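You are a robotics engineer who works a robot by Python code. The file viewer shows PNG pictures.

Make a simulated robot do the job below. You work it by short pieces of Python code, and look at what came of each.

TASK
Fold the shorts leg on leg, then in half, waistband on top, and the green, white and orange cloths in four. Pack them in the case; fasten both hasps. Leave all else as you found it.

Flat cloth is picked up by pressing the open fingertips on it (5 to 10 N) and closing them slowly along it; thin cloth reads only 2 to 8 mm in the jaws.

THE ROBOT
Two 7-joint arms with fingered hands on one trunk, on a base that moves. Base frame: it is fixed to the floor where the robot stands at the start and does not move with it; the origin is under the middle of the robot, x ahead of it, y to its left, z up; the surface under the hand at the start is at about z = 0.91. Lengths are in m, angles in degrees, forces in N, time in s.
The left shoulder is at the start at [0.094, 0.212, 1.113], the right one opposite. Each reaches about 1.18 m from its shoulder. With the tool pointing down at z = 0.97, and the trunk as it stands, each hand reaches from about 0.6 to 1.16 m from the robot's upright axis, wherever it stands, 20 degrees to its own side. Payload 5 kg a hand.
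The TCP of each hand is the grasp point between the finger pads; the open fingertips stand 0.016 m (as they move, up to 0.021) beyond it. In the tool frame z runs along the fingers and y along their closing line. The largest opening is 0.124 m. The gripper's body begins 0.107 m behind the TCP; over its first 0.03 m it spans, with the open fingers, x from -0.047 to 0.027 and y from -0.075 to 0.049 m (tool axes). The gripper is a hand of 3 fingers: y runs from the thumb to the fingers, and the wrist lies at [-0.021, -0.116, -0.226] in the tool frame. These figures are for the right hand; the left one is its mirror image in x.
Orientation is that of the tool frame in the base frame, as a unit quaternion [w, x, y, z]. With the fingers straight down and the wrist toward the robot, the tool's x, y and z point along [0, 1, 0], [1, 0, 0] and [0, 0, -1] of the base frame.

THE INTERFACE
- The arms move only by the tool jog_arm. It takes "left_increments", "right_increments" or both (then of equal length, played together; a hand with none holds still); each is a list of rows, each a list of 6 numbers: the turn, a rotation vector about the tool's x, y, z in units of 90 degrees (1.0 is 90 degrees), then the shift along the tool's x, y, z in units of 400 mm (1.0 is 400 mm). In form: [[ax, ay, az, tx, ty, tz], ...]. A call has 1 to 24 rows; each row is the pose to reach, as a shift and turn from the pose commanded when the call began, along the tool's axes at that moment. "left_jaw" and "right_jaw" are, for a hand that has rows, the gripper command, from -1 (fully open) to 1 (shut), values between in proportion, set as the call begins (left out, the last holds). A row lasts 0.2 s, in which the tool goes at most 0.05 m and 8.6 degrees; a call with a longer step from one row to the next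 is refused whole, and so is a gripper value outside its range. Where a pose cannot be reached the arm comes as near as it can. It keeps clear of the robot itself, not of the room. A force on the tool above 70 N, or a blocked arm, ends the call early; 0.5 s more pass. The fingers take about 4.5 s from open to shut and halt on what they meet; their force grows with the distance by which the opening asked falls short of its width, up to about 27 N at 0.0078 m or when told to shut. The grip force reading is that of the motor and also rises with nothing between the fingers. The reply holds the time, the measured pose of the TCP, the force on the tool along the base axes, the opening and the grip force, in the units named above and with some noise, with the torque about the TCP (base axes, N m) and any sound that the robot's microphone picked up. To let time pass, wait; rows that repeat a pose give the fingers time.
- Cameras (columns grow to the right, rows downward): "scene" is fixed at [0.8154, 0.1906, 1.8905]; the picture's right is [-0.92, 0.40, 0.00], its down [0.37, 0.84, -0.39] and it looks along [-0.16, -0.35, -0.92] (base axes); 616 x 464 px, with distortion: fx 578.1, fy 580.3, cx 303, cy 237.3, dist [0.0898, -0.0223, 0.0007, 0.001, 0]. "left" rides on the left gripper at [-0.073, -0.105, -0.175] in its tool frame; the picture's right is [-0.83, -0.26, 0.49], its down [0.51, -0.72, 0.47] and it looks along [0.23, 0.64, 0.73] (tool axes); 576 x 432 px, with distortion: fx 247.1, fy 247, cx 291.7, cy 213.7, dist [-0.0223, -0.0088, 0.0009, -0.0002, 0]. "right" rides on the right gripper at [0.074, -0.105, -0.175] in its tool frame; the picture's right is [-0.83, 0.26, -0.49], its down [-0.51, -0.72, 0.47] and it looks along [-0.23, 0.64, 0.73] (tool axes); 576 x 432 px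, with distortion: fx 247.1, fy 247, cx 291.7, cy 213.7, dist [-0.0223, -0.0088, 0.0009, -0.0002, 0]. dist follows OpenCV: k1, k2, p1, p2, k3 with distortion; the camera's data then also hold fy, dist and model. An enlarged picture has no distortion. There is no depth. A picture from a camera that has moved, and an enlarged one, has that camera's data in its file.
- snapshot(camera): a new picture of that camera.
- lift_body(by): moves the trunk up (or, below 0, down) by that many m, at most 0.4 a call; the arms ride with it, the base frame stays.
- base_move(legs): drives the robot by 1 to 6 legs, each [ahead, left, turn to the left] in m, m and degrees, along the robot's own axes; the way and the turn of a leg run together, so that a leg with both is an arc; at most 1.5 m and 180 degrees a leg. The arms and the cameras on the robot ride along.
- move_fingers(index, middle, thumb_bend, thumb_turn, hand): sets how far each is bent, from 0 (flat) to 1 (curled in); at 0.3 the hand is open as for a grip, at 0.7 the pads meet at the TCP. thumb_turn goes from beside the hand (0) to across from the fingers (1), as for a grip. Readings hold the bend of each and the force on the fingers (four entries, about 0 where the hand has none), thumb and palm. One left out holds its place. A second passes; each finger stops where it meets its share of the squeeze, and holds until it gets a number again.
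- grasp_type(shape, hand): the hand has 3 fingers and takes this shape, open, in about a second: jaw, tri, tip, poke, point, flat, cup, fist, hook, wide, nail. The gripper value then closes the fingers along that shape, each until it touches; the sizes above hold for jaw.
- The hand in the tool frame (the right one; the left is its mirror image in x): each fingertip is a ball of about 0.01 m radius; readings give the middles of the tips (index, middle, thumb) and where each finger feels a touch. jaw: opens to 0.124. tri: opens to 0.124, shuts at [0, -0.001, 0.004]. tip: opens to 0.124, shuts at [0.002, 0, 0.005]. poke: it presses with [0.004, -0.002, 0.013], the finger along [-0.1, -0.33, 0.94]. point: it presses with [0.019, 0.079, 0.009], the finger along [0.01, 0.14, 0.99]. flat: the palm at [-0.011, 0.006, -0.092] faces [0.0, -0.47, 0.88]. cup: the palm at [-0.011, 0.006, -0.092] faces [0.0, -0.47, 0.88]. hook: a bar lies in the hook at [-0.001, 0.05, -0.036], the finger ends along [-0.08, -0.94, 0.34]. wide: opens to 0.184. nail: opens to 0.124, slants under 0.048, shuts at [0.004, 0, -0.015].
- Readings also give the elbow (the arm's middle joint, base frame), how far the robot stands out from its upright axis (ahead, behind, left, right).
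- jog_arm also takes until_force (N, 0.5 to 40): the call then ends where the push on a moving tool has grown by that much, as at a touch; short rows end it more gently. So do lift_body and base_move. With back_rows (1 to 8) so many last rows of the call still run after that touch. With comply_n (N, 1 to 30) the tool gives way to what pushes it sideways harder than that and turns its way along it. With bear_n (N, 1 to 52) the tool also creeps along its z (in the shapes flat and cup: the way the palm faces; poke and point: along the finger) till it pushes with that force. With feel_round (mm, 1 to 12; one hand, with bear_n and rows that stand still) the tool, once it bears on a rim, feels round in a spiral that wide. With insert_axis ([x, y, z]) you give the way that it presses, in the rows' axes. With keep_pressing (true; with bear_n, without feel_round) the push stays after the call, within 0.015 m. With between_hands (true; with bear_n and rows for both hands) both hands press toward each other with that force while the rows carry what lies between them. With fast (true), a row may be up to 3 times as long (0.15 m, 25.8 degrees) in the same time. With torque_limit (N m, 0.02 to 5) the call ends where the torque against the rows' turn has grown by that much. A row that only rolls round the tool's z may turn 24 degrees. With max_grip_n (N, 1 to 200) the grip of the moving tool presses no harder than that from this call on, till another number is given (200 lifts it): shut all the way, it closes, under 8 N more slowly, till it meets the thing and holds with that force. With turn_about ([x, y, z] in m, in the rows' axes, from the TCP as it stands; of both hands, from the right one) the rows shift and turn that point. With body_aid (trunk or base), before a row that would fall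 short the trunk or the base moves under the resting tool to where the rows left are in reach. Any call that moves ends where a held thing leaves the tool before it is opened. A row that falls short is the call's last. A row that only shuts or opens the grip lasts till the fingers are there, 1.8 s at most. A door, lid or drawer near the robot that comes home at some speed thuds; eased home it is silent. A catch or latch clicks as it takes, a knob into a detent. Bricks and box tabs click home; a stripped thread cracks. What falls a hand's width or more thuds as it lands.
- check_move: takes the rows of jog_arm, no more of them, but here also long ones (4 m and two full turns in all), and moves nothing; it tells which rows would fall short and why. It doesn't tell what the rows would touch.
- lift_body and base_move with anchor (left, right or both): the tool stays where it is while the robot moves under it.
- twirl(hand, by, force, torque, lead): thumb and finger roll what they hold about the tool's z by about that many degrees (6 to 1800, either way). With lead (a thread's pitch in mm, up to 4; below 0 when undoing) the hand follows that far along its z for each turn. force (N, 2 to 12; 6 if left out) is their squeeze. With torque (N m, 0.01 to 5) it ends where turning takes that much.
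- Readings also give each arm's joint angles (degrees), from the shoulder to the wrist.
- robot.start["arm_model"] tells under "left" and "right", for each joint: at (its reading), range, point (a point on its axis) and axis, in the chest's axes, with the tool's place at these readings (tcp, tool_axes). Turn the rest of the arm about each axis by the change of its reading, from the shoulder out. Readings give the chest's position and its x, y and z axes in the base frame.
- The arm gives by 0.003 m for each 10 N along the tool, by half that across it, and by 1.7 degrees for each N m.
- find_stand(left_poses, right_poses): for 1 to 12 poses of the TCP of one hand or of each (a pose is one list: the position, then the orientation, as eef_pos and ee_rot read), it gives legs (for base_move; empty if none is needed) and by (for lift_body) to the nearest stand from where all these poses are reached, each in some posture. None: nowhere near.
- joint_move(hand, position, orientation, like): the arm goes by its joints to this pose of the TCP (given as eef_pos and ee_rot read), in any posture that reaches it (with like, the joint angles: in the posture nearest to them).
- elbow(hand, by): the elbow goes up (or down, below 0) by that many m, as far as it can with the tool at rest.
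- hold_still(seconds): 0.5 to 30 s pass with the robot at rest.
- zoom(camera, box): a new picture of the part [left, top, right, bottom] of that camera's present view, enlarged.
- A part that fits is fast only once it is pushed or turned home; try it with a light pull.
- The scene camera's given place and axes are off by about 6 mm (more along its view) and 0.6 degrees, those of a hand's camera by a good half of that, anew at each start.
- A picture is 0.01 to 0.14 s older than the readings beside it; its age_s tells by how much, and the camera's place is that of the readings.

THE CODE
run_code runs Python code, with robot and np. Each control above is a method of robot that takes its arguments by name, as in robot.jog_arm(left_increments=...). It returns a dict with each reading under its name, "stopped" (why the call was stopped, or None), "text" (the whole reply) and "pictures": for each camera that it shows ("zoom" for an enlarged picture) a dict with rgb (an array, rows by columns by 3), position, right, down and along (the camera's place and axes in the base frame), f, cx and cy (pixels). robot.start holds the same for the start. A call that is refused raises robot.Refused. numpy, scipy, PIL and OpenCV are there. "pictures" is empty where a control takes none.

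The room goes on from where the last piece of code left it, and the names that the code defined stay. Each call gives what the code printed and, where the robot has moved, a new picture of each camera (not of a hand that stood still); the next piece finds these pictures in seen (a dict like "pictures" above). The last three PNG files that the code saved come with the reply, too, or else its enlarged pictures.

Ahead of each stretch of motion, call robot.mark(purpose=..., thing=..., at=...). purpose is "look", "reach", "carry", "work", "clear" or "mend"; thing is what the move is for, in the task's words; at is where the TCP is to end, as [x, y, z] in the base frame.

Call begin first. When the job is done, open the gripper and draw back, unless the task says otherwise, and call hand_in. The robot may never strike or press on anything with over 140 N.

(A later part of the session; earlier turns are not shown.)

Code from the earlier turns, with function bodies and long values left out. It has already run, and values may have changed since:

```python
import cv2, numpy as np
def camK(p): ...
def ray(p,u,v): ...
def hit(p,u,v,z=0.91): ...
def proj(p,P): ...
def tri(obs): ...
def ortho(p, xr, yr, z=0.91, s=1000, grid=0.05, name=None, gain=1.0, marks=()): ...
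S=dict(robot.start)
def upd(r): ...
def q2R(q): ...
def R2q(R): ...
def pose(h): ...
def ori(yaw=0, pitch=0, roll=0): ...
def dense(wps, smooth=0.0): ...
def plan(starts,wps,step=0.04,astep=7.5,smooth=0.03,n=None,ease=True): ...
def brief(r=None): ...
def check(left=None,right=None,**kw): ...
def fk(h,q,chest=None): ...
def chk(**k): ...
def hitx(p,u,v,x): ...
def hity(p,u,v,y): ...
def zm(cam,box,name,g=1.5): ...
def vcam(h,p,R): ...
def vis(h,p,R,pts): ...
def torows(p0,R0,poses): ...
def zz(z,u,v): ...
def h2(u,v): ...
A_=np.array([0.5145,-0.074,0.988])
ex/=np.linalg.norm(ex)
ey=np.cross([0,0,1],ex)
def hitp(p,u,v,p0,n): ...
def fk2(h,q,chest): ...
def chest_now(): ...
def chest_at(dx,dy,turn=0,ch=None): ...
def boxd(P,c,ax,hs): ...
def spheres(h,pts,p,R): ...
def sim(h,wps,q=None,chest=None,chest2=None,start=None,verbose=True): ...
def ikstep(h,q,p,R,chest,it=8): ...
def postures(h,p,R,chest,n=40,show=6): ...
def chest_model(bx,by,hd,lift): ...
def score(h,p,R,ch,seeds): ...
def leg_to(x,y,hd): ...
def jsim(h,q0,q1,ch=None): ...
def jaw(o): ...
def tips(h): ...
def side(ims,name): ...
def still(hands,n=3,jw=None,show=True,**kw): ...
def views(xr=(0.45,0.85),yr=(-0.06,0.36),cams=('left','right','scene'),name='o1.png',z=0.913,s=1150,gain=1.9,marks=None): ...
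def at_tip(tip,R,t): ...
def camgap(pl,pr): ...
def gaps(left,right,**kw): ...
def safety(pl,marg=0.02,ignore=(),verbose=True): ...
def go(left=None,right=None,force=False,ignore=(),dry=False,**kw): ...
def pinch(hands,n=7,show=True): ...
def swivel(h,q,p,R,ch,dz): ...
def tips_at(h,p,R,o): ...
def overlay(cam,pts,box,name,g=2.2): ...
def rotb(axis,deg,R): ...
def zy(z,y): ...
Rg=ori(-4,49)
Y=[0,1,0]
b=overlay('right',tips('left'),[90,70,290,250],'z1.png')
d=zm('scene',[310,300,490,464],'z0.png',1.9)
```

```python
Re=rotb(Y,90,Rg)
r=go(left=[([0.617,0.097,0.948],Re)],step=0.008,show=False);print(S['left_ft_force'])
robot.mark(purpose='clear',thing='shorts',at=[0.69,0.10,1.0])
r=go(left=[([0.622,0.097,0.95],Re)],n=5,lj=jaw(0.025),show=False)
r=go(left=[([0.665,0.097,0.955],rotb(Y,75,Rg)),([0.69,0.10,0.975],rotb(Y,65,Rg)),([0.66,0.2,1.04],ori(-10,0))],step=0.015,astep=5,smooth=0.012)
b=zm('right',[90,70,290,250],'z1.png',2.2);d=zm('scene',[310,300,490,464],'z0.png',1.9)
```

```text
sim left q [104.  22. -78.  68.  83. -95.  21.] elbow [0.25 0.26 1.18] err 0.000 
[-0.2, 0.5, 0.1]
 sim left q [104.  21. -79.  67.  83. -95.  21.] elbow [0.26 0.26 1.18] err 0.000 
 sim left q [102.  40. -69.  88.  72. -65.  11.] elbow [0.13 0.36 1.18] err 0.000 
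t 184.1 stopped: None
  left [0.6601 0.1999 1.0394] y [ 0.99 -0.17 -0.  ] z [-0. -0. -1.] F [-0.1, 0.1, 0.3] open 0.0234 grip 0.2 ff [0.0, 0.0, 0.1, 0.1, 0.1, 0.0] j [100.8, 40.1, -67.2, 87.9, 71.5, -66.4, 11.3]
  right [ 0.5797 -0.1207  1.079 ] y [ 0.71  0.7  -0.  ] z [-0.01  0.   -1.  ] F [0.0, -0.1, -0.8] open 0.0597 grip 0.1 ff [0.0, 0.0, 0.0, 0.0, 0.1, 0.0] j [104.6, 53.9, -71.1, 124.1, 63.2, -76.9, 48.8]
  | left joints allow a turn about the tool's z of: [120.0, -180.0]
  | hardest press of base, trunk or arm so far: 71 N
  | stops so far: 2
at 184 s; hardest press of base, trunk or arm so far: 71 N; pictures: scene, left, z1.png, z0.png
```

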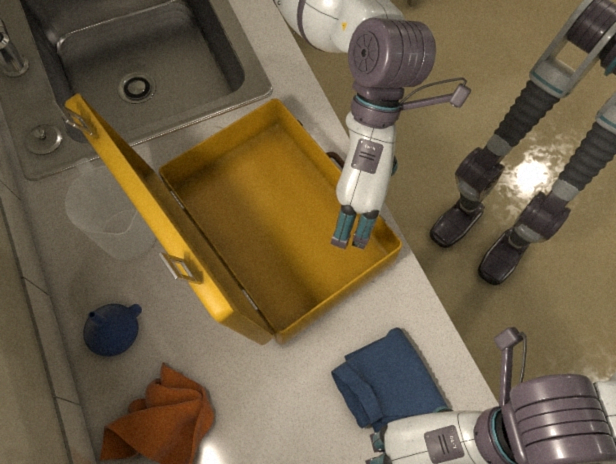

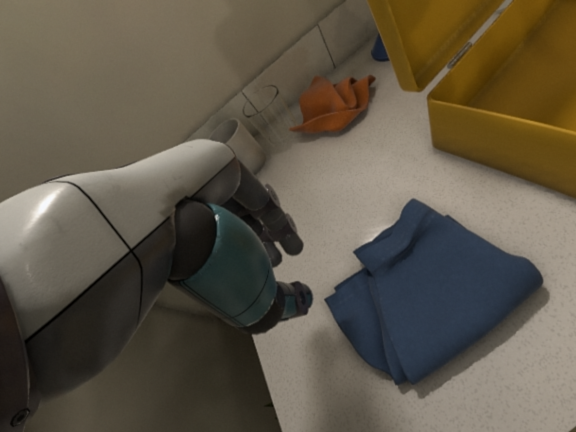

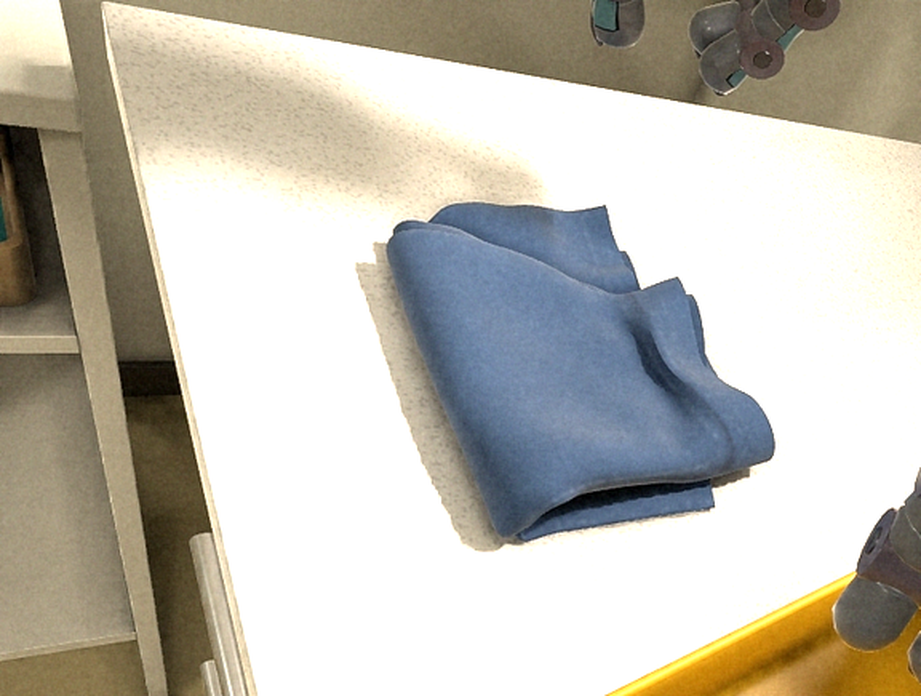

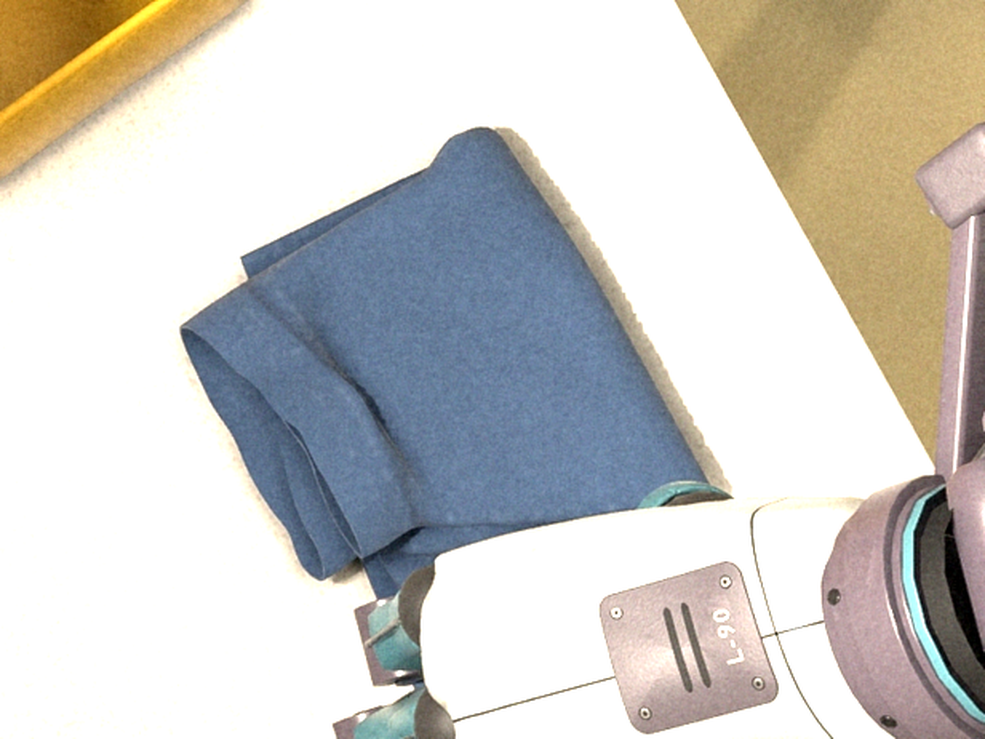

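```python
P25=dict(seen)
print('fold',hit(P25['left'],542,280,0.924),hit(P25['left'],414,383,0.924),hit(*zz(d,495,130),0.925),hit(*zz(d,700,478),0.925))
Rg=ori(0,30);tT=np.array([0,-0.0345,0.003])
robot.mark(purpose='reach',thing='folded shorts',at=[0.57,0.11,0.94])
r=go(left=[([0.58,0.14,1.02],ori(-4,18)),at_tip([0.535,0.11,0.95],Rg,tT)],lj=jaw(0.049),step=0.03,smooth=0.02)
print(tips('left'))
a=overlay('left',tips('left'),[240,150,460,370],'z0.png');b=overlay('right',tips('left'),[90,70,290,250],'z1.png')
```

```text
fold [0.5596 0.0329 0.924 ] [0.5506 0.18   0.924 ] [0.5692 0.0377 0.925 ] [0.5607 0.1778 0.925 ]
 sim left q [ 74.  52. -61. 122.  17. -48.  55.] elbow [-0.02  0.38  1.06] err 0.000 
t 186.0 stopped: None
  left [0.5627 0.1102 0.9709] y [ 0.86 -0.01  0.51] z [ 0.51 -0.   -0.86] F [0.0, 0.2, 0.9] open 0.0474 grip 0.1 ff [0.0, 0.1, 0.1, 0.1, 0.1, 0.0] j [73.2, 52.5, -60.5, 122.2, 17.0, -47.3, 54.4]
  right [ 0.5796 -0.1208  1.0794] y [ 0.71  0.7  -0.  ] z [-0.01  0.   -1.  ] F [0.2, 0.1, -0.3] open 0.0597 grip 0.0 ff [0.1, 0.0, 0.0, 0.0, 0.1, 0.0] j [104.7, 53.9, -71.1, 124.1, 63.2, -77.0, 48.8]
  | left joints allow a turn about the tool's z of: [40.0, -90.0]
  | hardest press of base, trunk or arm so far: 71 N
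  | stops so far: 2
[array([0.5941, 0.1019, 0.9839]), array([0.5958, 0.1251, 0.9845]), array([0.5333, 0.1102, 0.9495])]
at 186 s; hardest press of base, trunk or arm so far: 71 N; pictures: scene, left, z0.png, z1.png
```

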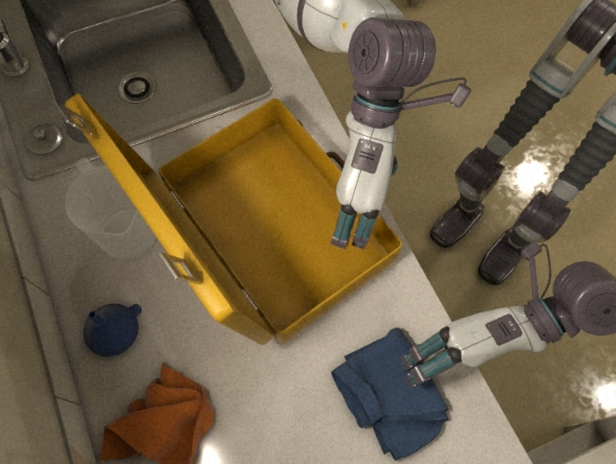

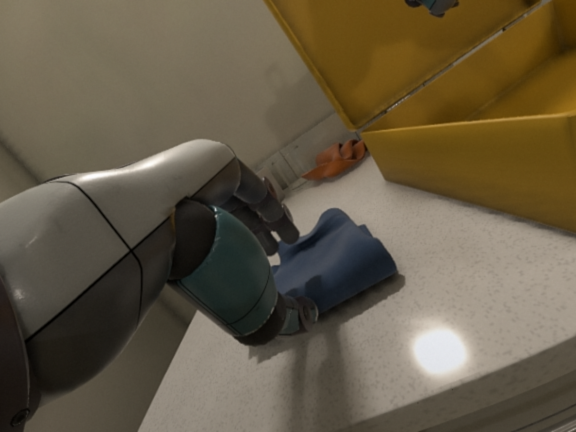

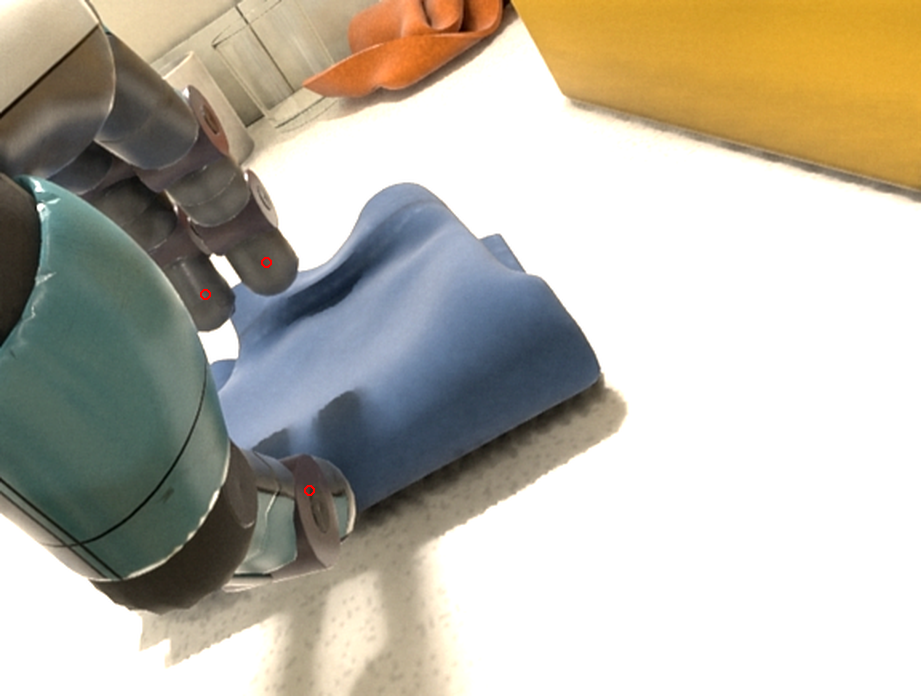

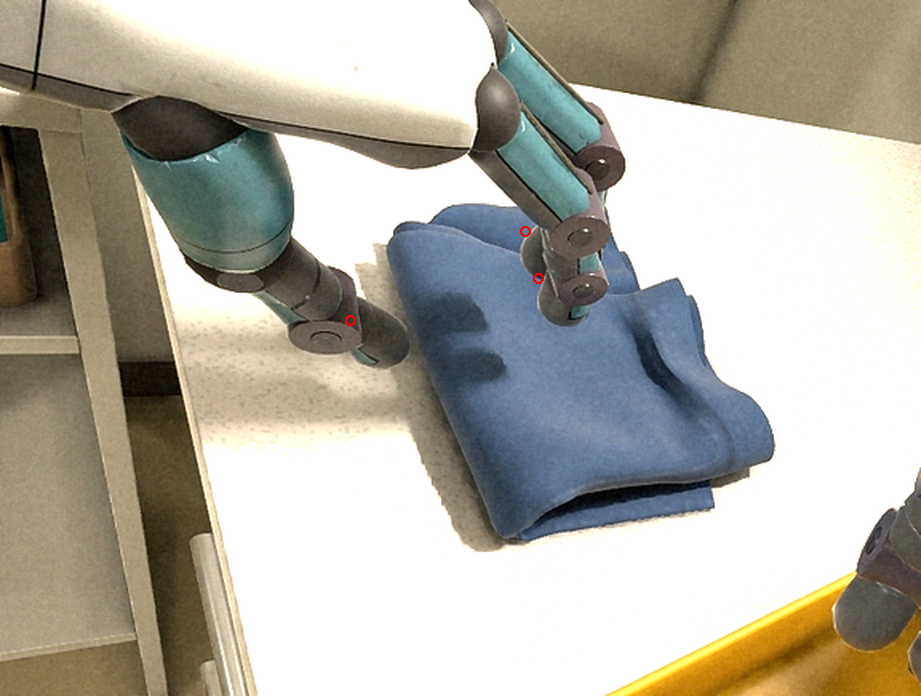

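```python
Rg=ori(0,17)
w0=at_tip([0.539,0.11,0.921],Rg,tT);print(w0[0],tips_at('left',*w0,0.049))
robot.mark(purpose='reach',thing='folded shorts',at=[0.566,0.11,0.9275])
r=go(left=[w0],step=0.012,astep=5,show=False);print(S['left_ft_force'],tips('left'))
r=go(left=[([0.567,0.11,0.9275],Rg)],n=9,ease=False,lj=1,show=False)
r=still(['left'],n=2,show=False);print(S['left_ft_force'],S['left_finger_force'],S['left_opening'],tips('left'))
b=zm('right',[90,70,290,250],'z0.png',2.2)
r=go(left=[([0.567,0.11,0.975],ori(0,20))],step=0.015)
a=zm('left',[240,170,460,390],'z2.png',2.2);b=zm('right',[90,70,290,250],'z1.png',2.2)
```

```text
[0.5711 0.11   0.934 ] [array([0.6056, 0.102 , 0.9393]), array([0.6056, 0.125 , 0.9393]), array([0.5391, 0.11  , 0.9205])]
 sim left q [ 80.  49. -65. 117.  32. -55.  47.] elbow [0.02 0.37 1.08] err 0.000 
[-2.6, 0.3, 9.2] [array([0.6041, 0.1028, 0.9416]), array([0.6057, 0.126 , 0.9419]), array([0.5377, 0.1107, 0.9243])]
 sim left q [ 80.  49. -66. 117.  31. -55.  47.] elbow [0.02 0.37 1.07] err 0.000 
[-3.7, -0.1, 16.3] 26.8 0.0 [array([0.5756, 0.1032, 0.929 ]), array([0.5772, 0.1243, 0.9294]), array([0.5531, 0.1093, 0.9244])]
 sim left q [ 81.  50. -64. 119.  32. -56.  48.] elbow [0.02 0.38 1.09] err 0.000 
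t 192.4 stopped: None
  left [0.5686 0.1114 0.9663] y [ 0.94 -0.    0.34] z [ 0.34 -0.   -0.94] F [0.2, 0.2, 0.0] open 0.0 grip 26.8 ff [0.0, 0.0, 0.0, 0.1, 0.0, 0.1] j [81.0, 50.4, -64.3, 119.0, 31.3, -54.9, 48.2]
  right [ 0.5798 -0.1207  1.0796] y [ 0.71  0.7  -0.  ] z [-0.01  0.   -1.  ] F [0.2, 0.0, -0.4] open 0.0597 grip 0.1 ff [0.0, 0.0, 0.0, 0.0, 0.0, 0.1] j [104.6, 53.9, -71.2, 124.1, 63.2, -76.9, 48.8]
  | left joints allow a turn about the tool's z of: [220.0, -80.0]
  | hardest press of base, trunk or arm so far: 71 N
  | stops so far: 2
at 193 s; hardest press of base, trunk or arm so far: 71 N; pictures: scene, left, z0.png, z2.png, z1.png
```

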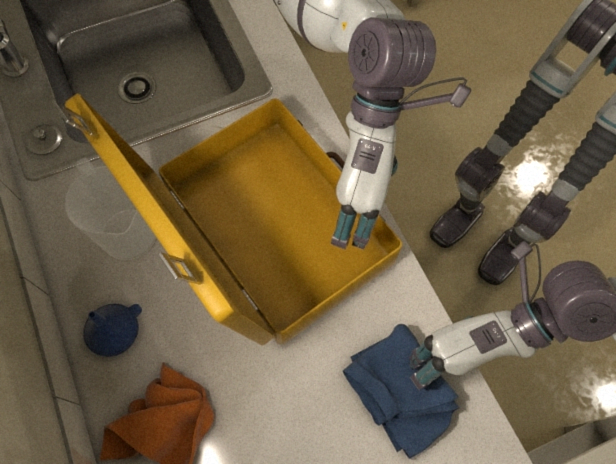

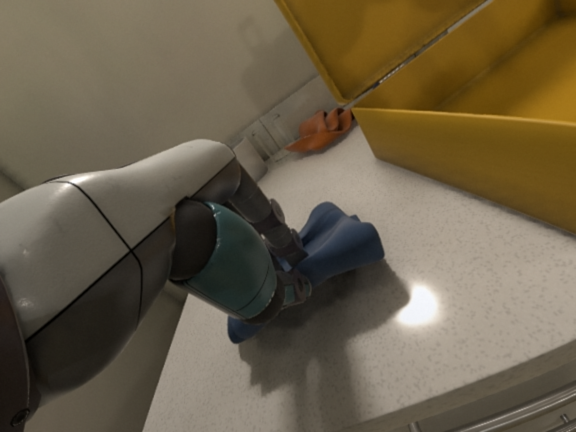

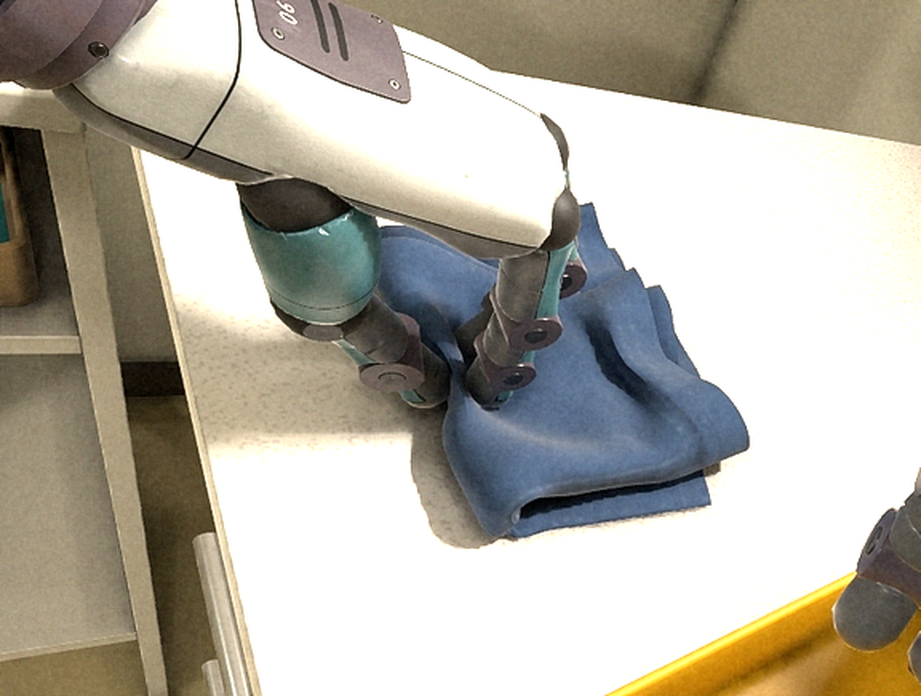

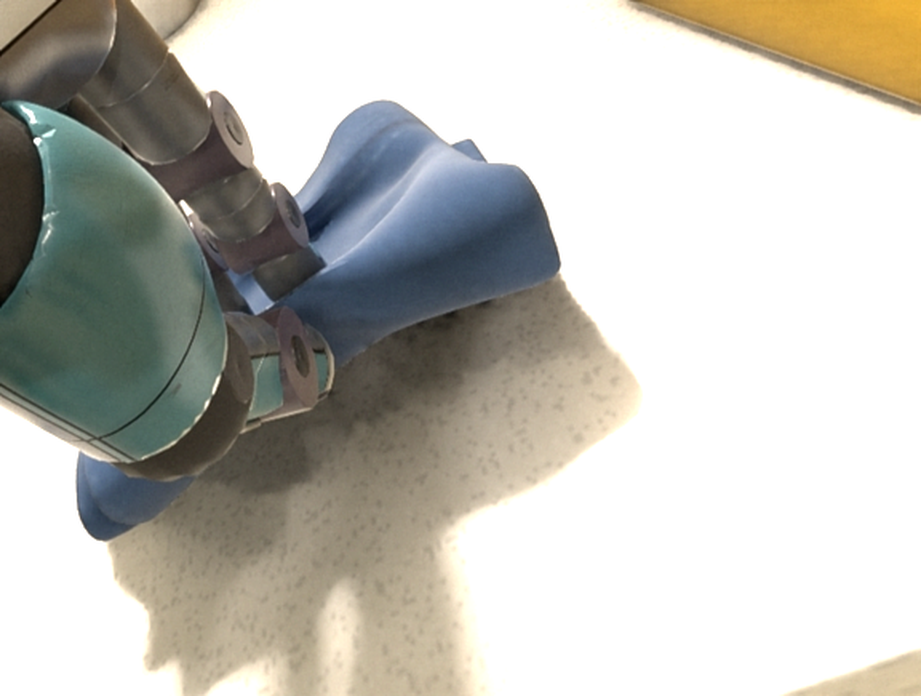

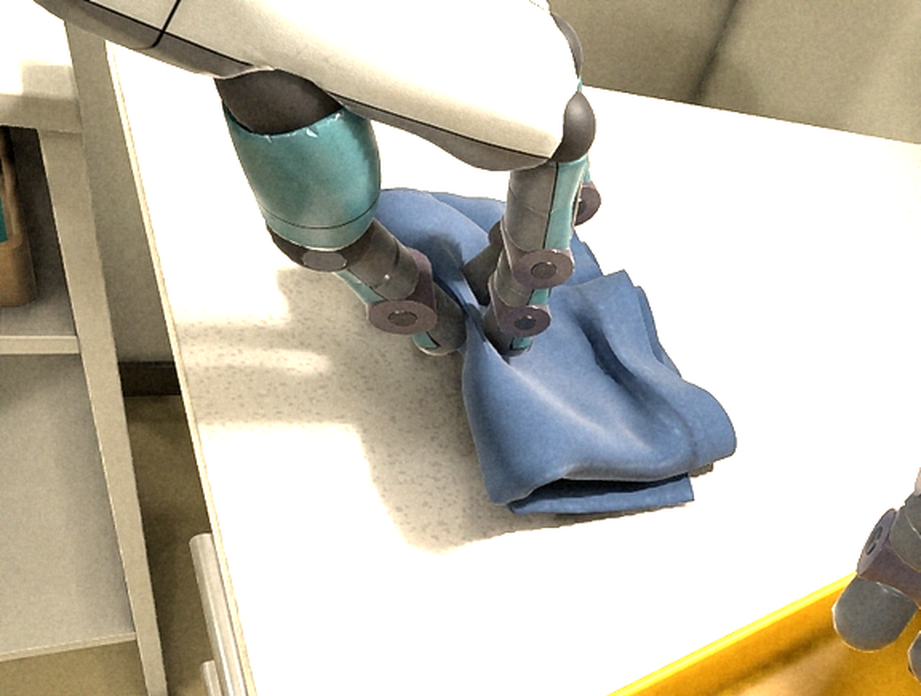

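```python
def cs(u,v,z): return np.array([*(A_+u*ex-v*ey)[:2],z])
robot.mark(purpose='carry',thing='folded shorts',at=[float(x) for x in cs(0.115,0.235,0.945)])
wl=[([0.575,0.105,1.07],ori(-8,28)),([0.60,0.04,1.15],ori(-35,30)),(cs(0.115,0.15,1.15),ori(-70,30)),(cs(0.115,0.28,1.11),ori(-78,30))]
wr=[([0.54,-0.30,1.12],ori(45,0)),([0.55,-0.56,1.12],ori(62,8))]
gaps(wl,wr,step=0.035)
r=go(left=wl,right=wr,step=0.035,astep=7)
d=zm('scene',[170,80,410,300],'z0.png',1.5);b=zm('right',[100,20,340,260],'z1.png',2.0)
```

```text
hand gap [0.187, 0.199, 0.214, 0.226, 0.234, 0.243, 0.251, 0.246, 0.241, 0.236, 0.231, 0.227, 0.222, 0.219, 0.217, 0.217, 0.215, 0.213, 0.213]
 sim left q [ 98.   5. -65.  78. 110. -54. -45.] elbow [0.32 0.14 1.13] err 0.000 
 sim right q [107. 113. -75. 123. 120. -55. -35.] elbow [ 0.12 -0.92  1.29] err 0.000 
t 196.9 stopped: None
  left [ 0.6862 -0.324   1.1095] y [ 0.19 -0.85  0.5 ] z [ 0.11 -0.49 -0.87] F [0.2, 0.2, -0.3] open 0.0 grip 26.7 ff [0.0, 0.1, 0.0, 0.1, 0.0, 0.1] j [98.2, 5.5, -66.3, 77.9, 110.5, -53.1, -44.8]
  right [ 0.5499 -0.5594  1.1189] y [0.46 0.88 0.14] z [ 0.07  0.12 -0.99] F [0.5, 0.2, -0.6] open 0.0597 grip 0.1 ff [0.0, 0.1, 0.1, 0.0, 0.0, 0.1] j [107.0, 113.5, -75.5, 123.2, 120.2, -54.7, -34.8]
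  | left joints allow a turn about the tool's z of: [130.0, -200.0]
  | right joints allow a turn about the tool's z of: [130.0, -110.0]
  | hardest press of base, trunk or arm so far: 71 N
  | stops so far: 2
at 197 s; hardest press of base, trunk or arm so far: 71 N; pictures: scene, right, left, z0.png, z1.png
```

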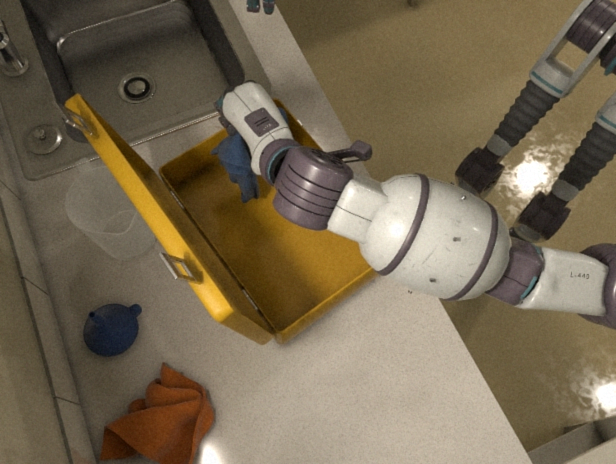

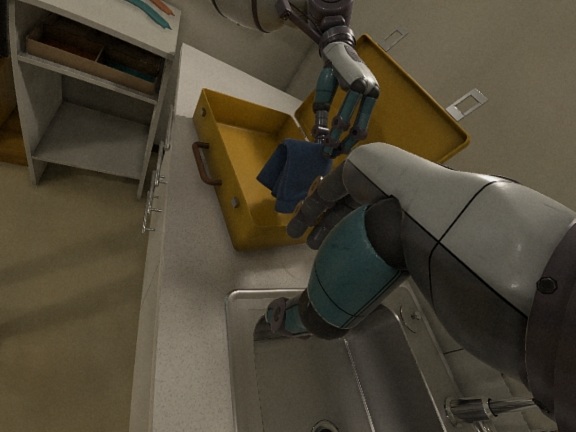

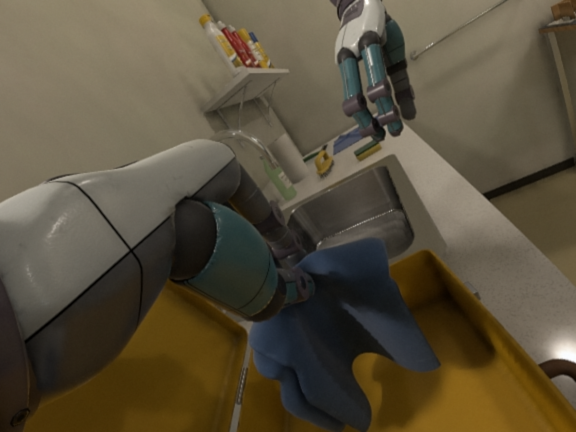

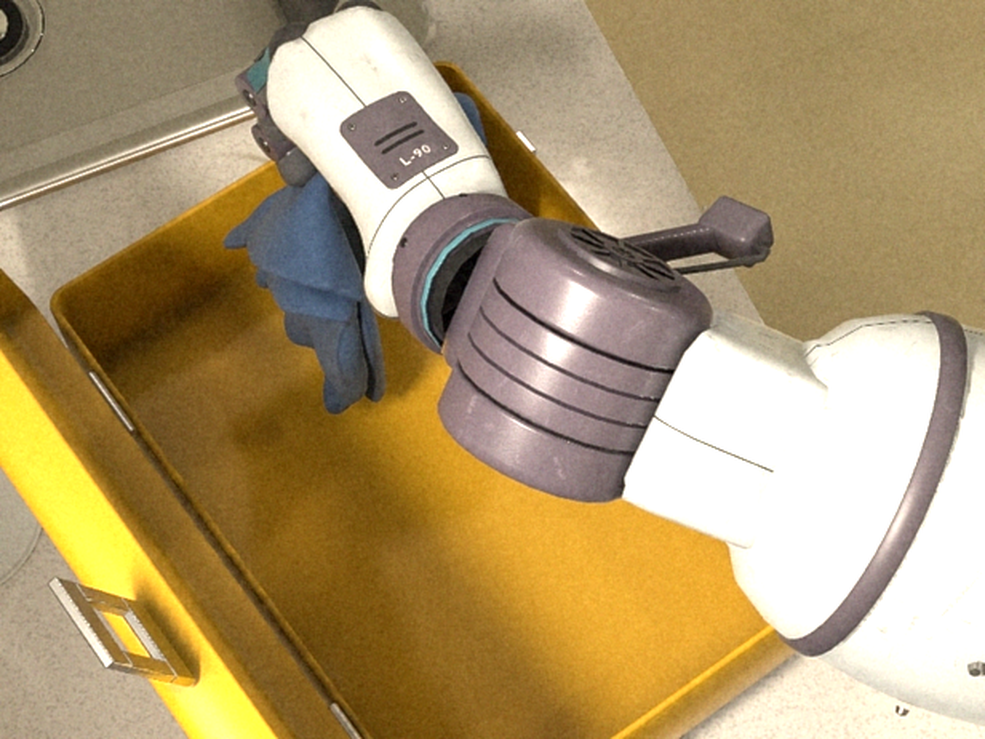

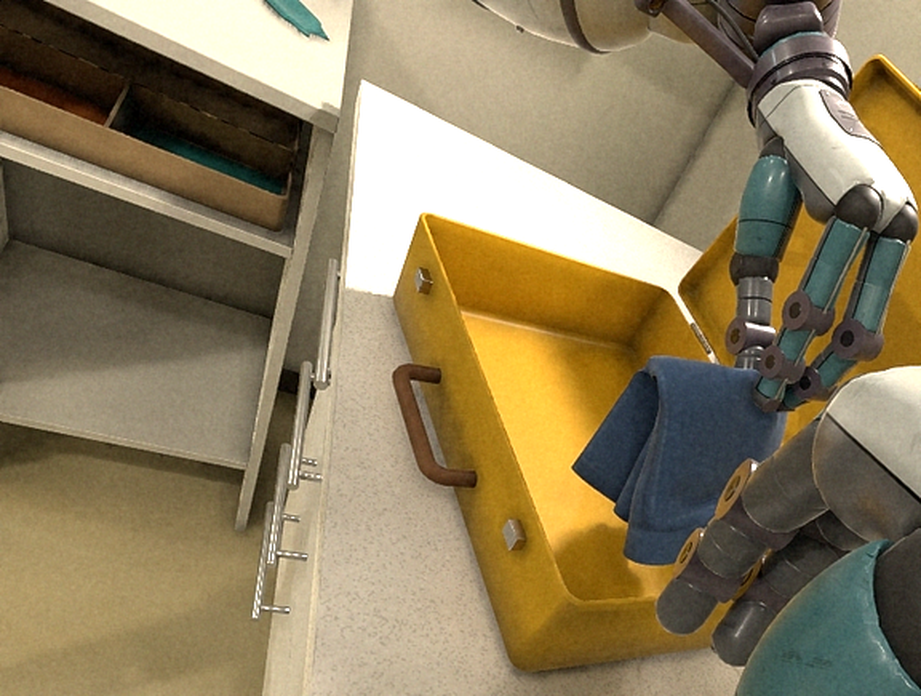

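```python
Rc=ori(-78,32)
r=go(left=[(cs(0.115,0.325,1.085),Rc),(cs(0.115,0.322,1.045),Rc),(cs(0.115,0.27,1.0),Rc),(cs(0.115,0.215,0.965),Rc)],step=0.018,smooth=0.01,ignore=('case',))
d=zm('scene',[170,80,410,300],'z0.png',1.5);a=zm('left',[230,170,500,400],'z1.png',2.0);b=zm('right',[200,100,330,250],'z2.png',2.0)
```

```text
sim left q [ 85.  10. -63.  77. 110. -55. -59.] elbow [0.26 0.17 1.03] err 0.000 
t 203.7 stopped: None
  left [ 0.6721 -0.2604  0.9645] y [ 0.17 -0.83  0.53] z [ 0.11 -0.52 -0.85] F [0.5, 0.0, 0.5] open 0.0 grip 27.0 ff [0.1, 0.0, 0.1, 0.0, 0.1, 0.0] j [86.5, 11.0, -65.7, 77.1, 113.0, -53.7, -60.3]
  right [ 0.5498 -0.5595  1.1193] y [0.46 0.88 0.14] z [ 0.07  0.12 -0.99] F [0.4, -0.1, -0.6] open 0.0597 grip 0.1 ff [0.0, 0.0, 0.1, 0.0, 0.0, 0.0] j [107.0, 113.5, -75.3, 123.2, 120.2, -54.9, -34.5]
  | left joints allow a turn about the tool's z of: [120.0, -30.0]
  | hardest press of base, trunk or arm so far: 71 N
  | stops so far: 2
at 204 s; hardest press of base, trunk or arm so far: 71 N; pictures: scene, left, z0.png, z1.png, z2.png
```

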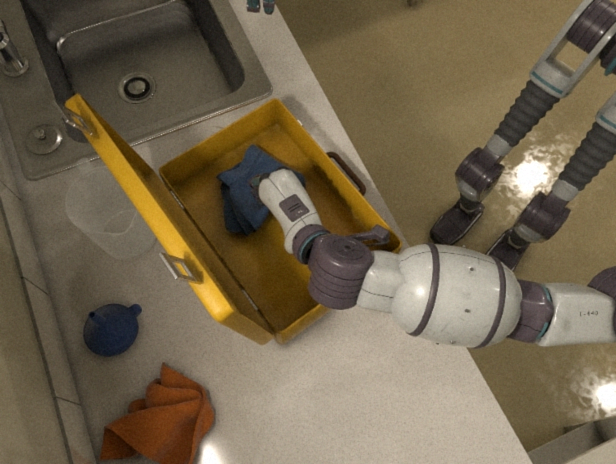

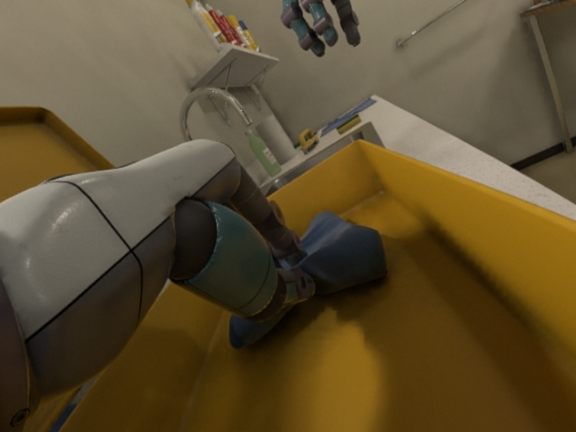

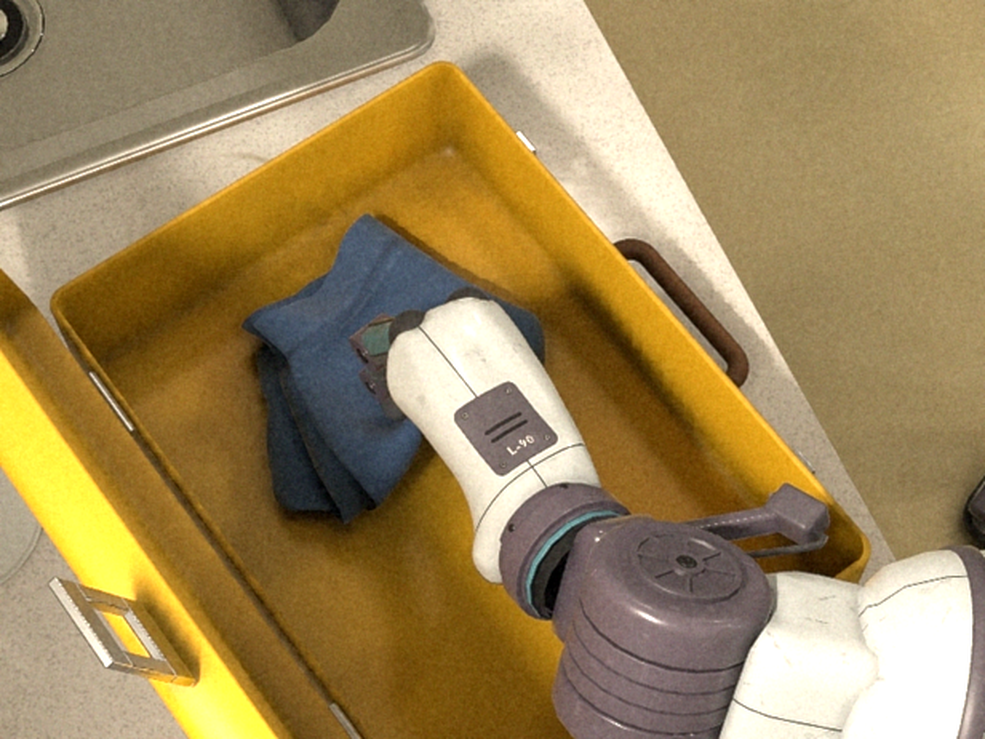

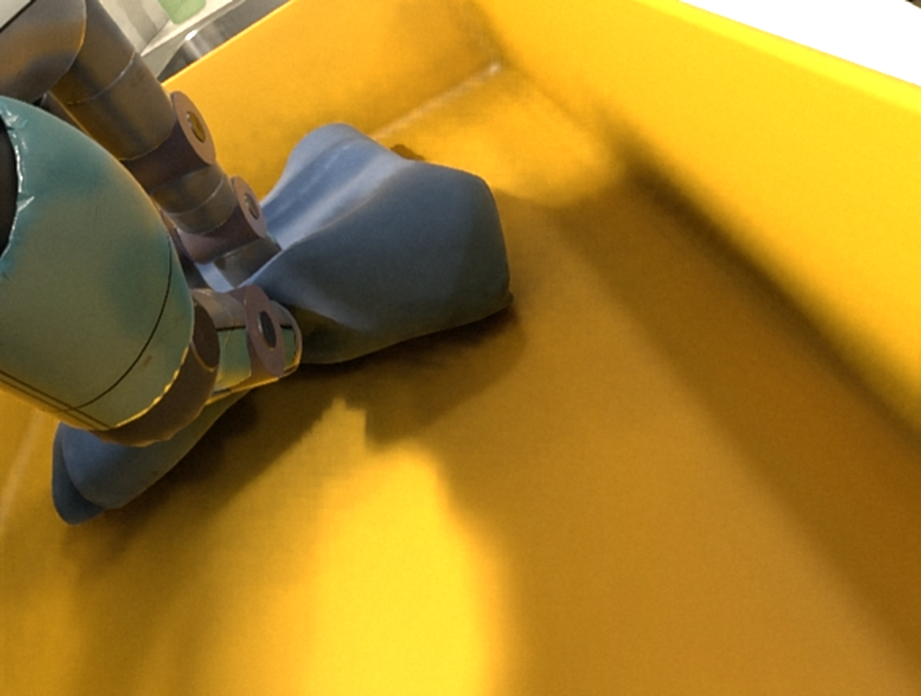

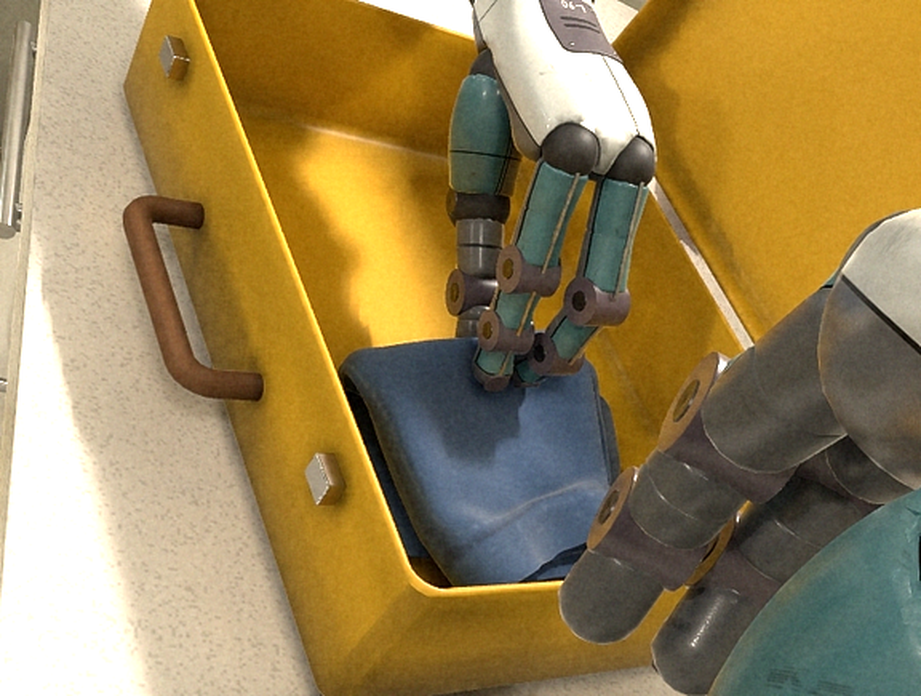

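```python
d=zm('scene',[205,135,315,245],'z0.png',1.9);a=zm('left',[210,270,330,370],'z1.png',2.6)
def uvz(P): P=np.array(P);return np.array([(P-A_)@ex,-(P-A_)@ey,P[2]]).round(3)
for uv in [(218,177),(253,146),(222,192),(225,230),(241,237),(304,178)]: print(uv,uvz(hit(seen['scene'],*uv,0.93)))
```

```text
(218, 177) [0.172 0.323 0.93 ]
(253, 146) [0.081 0.341 0.93 ]
(222, 192) [0.183 0.293 0.93 ]
(225, 230) [0.22  0.225 0.93 ]
(241, 237) [0.204 0.196 0.93 ]
(304, 178) [0.042 0.228 0.93 ]
at 204 s; hardest press of base, trunk or arm so far: 71 N; pictures: z0.png, z1.png
```

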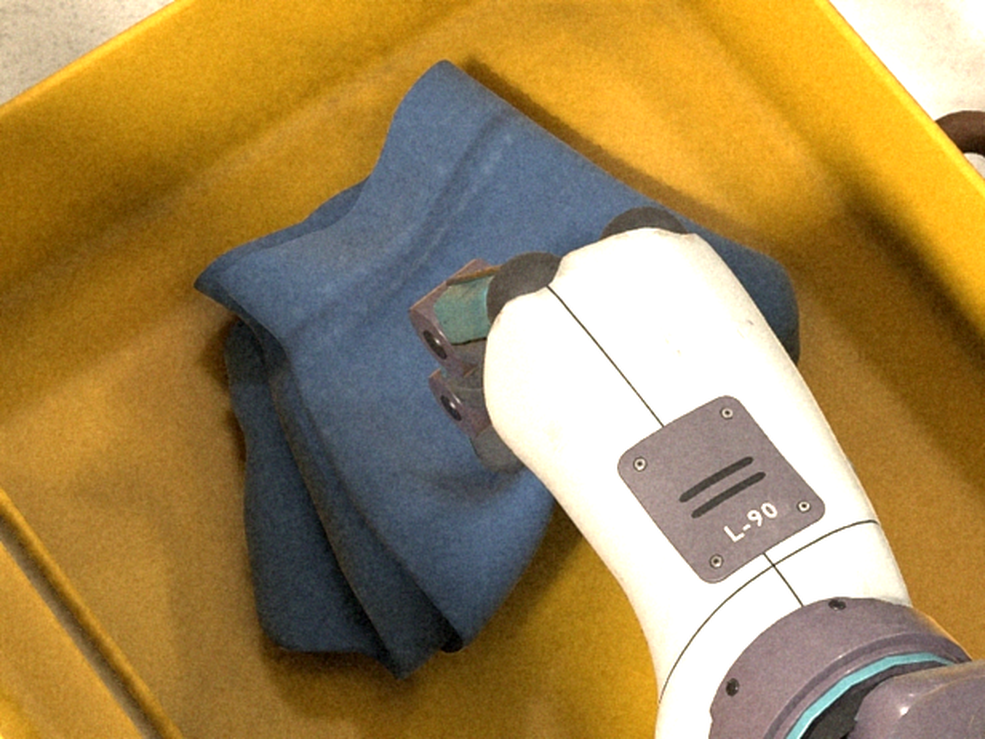

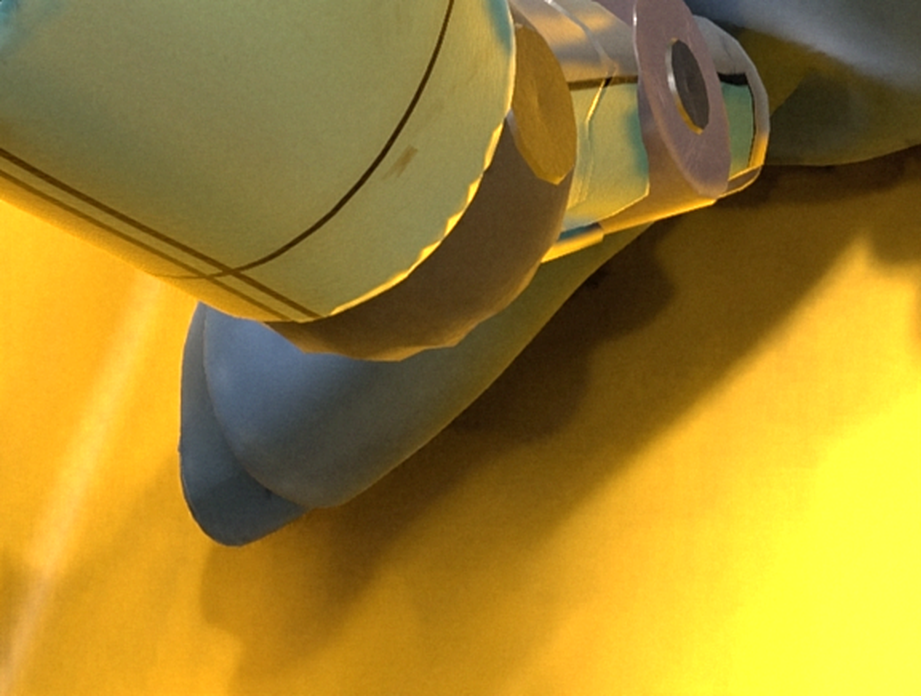

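```python
robot.mark(purpose='mend',thing='folded shorts',at=[float(x) for x in cs(0.10,0.13,0.985)])
r=go(left=[(cs(0.135,0.225,1.0),ori(-74,25)),(cs(0.125,0.19,1.015),ori(-76,22)),(cs(0.095,0.125,0.99),ori(-82,15))],step=0.018,smooth=0.01,ignore=('case',))
d=zm('scene',[190,140,370,300],'z0.png',1.7);b=zm('right',[200,100,330,250],'z2.png',2.0)
```

```text
sim left q [ 95.  18. -70.  83. 107. -65. -51.] elbow [0.26 0.23 1.11] err 0.000 
t 206.1 stopped: None
  left [ 0.6337 -0.1757  0.9898] y [ 0.13 -0.96  0.26] z [ 0.04 -0.25 -0.97] F [0.3, -0.1, -0.1] open 0.0 grip 26.8 ff [0.0, 0.1, 0.1, 0.0, 0.1, 0.0] j [96.3, 17.9, -71.8, 83.3, 108.8, -63.5, -51.4]
  right [ 0.5498 -0.5595  1.1193] y [0.46 0.88 0.14] z [ 0.07  0.12 -0.99] F [0.4, -0.2, -0.8] open 0.0597 grip 0.0 ff [0.0, 0.0, 0.1, 0.1, 0.1, 0.0] j [107.0, 113.4, -75.4, 123.2, 120.1, -54.8, -34.6]
  | left joints allow a turn about the tool's z of: [130.0, -200.0]
  | hardest press of base, trunk or arm so far: 71 N
  | stops so far: 2
at 206 s; hardest press of base, trunk or arm so far: 71 N; pictures: scene, left, z0.png, z2.png
```

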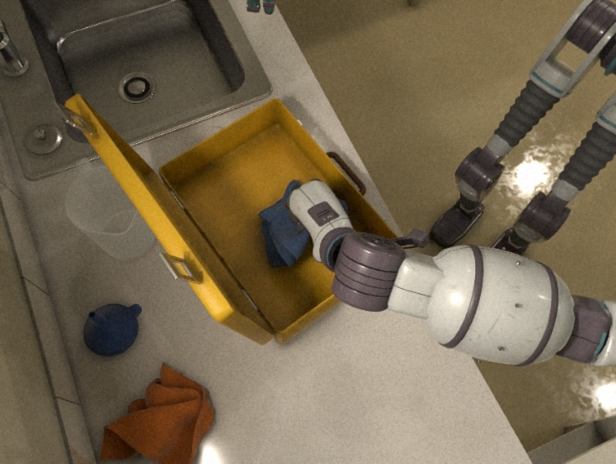

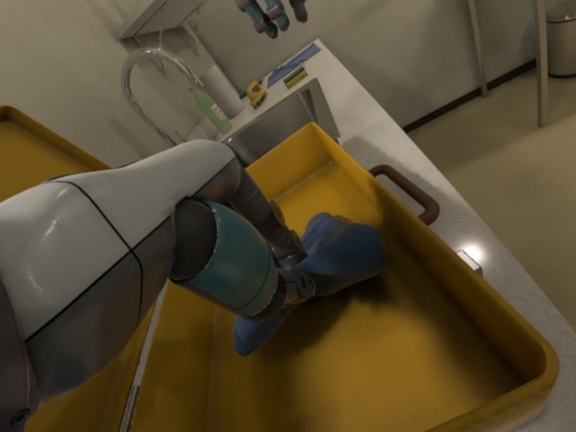

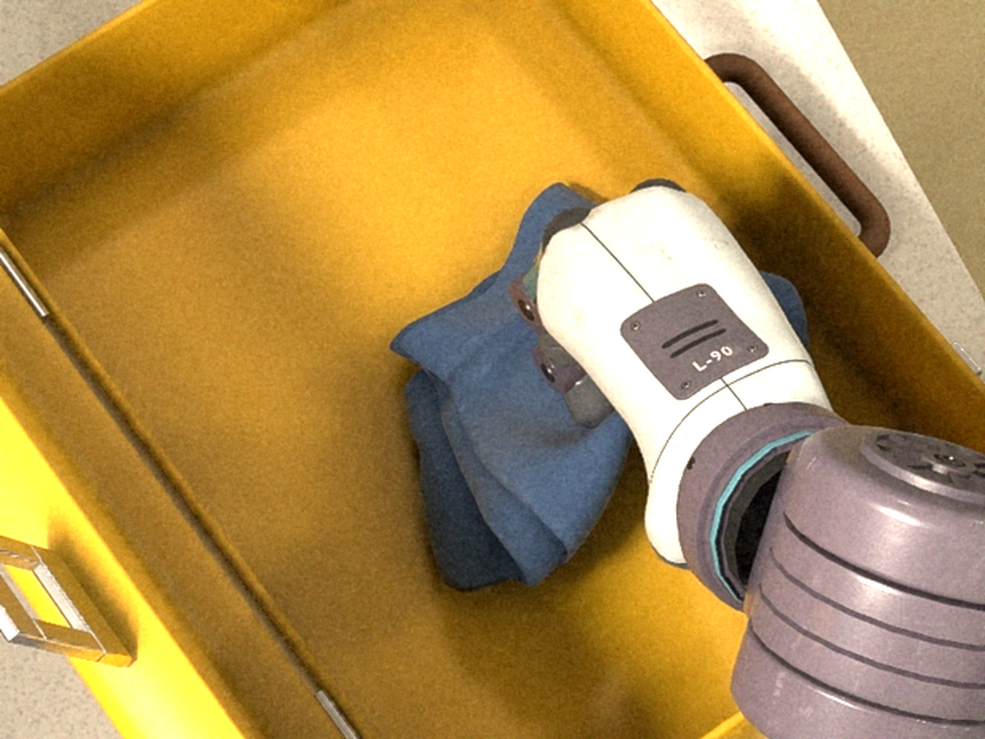

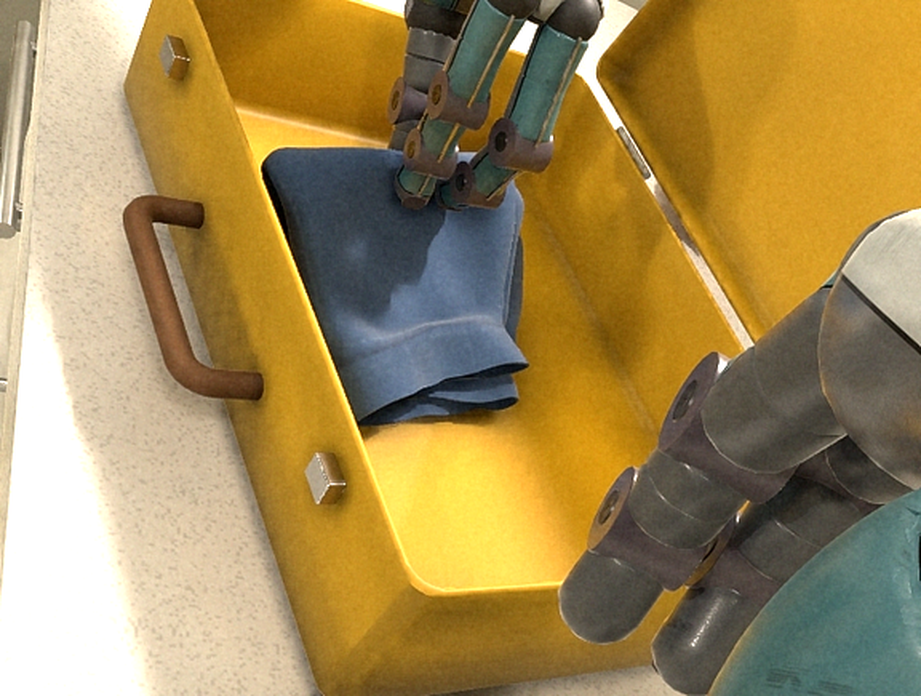

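```python
robot.mark(purpose='carry',thing='folded shorts',at=[float(x) for x in cs(0.112,0.225,0.938)])
r=go(left=[(cs(0.10,0.15,0.96),ori(-80,22)),(cs(0.112,0.225,0.94),ori(-76,25))],step=0.015,smooth=0.01,ignore=('case',),show=False);print(S['left_ft_force'])
robot.mark(purpose='clear',thing='folded shorts',at=[float(x) for x in cs(0.11,0.15,1.06)])
r=go(left=[(cs(0.112,0.228,0.945),ori(-76,25))],n=6,lj=jaw(0.03),ignore=('case',),show=False)
r=go(left=[(cs(0.112,0.215,0.985),ori(-76,22)),(cs(0.105,0.14,1.07),ori(-70,10))],step=0.025,smooth=0.01,ignore=('case',))
d=zm('scene',[190,125,330,255],'z0.png',1.9);a=zm('left',[280,150,440,330],'z1.png',2.4)
```

```text
sim left q [ 88.  10. -69.  78. 105. -52. -52.] elbow [0.27 0.17 1.05] err 0.000 
[-1.0, 2.7, 11.8]
 sim left q [ 88.  10. -70.  78. 105. -52. -52.] elbow [0.27 0.17 1.06] err 0.000 
 sim left q [104.  17. -73.  88. 100. -61. -30.] elbow [0.28 0.23 1.18] err 0.000 
t 214.3 stopped: None
  left [ 0.6483 -0.1877  1.0618] y [ 0.34 -0.92  0.18] z [ 0.06 -0.17 -0.98] F [0.1, 0.2, 0.3] open 0.0294 grip 0.2 ff [0.0, 0.0, 0.1, 0.0, 0.1, 0.0] j [104.2, 17.8, -74.0, 87.6, 101.4, -59.7, -30.7]
  right [ 0.5496 -0.5598  1.1194] y [0.46 0.87 0.14] z [ 0.07  0.12 -0.99] F [0.0, 0.1, -0.7] open 0.0597 grip 0.1 ff [0.1, 0.0, 0.1, 0.0, 0.1, 0.0] j [107.0, 113.5, -75.2, 123.2, 120.2, -54.9, -34.5]
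  | left joints allow a turn about the tool's z of: [140.0, -190.0]
  | hardest press of base, trunk or arm so far: 71 N
  | stops so far: 2
at 214 s; hardest press of base, trunk or arm so far: 71 N; pictures: scene, left, z0.png, z1.png
```

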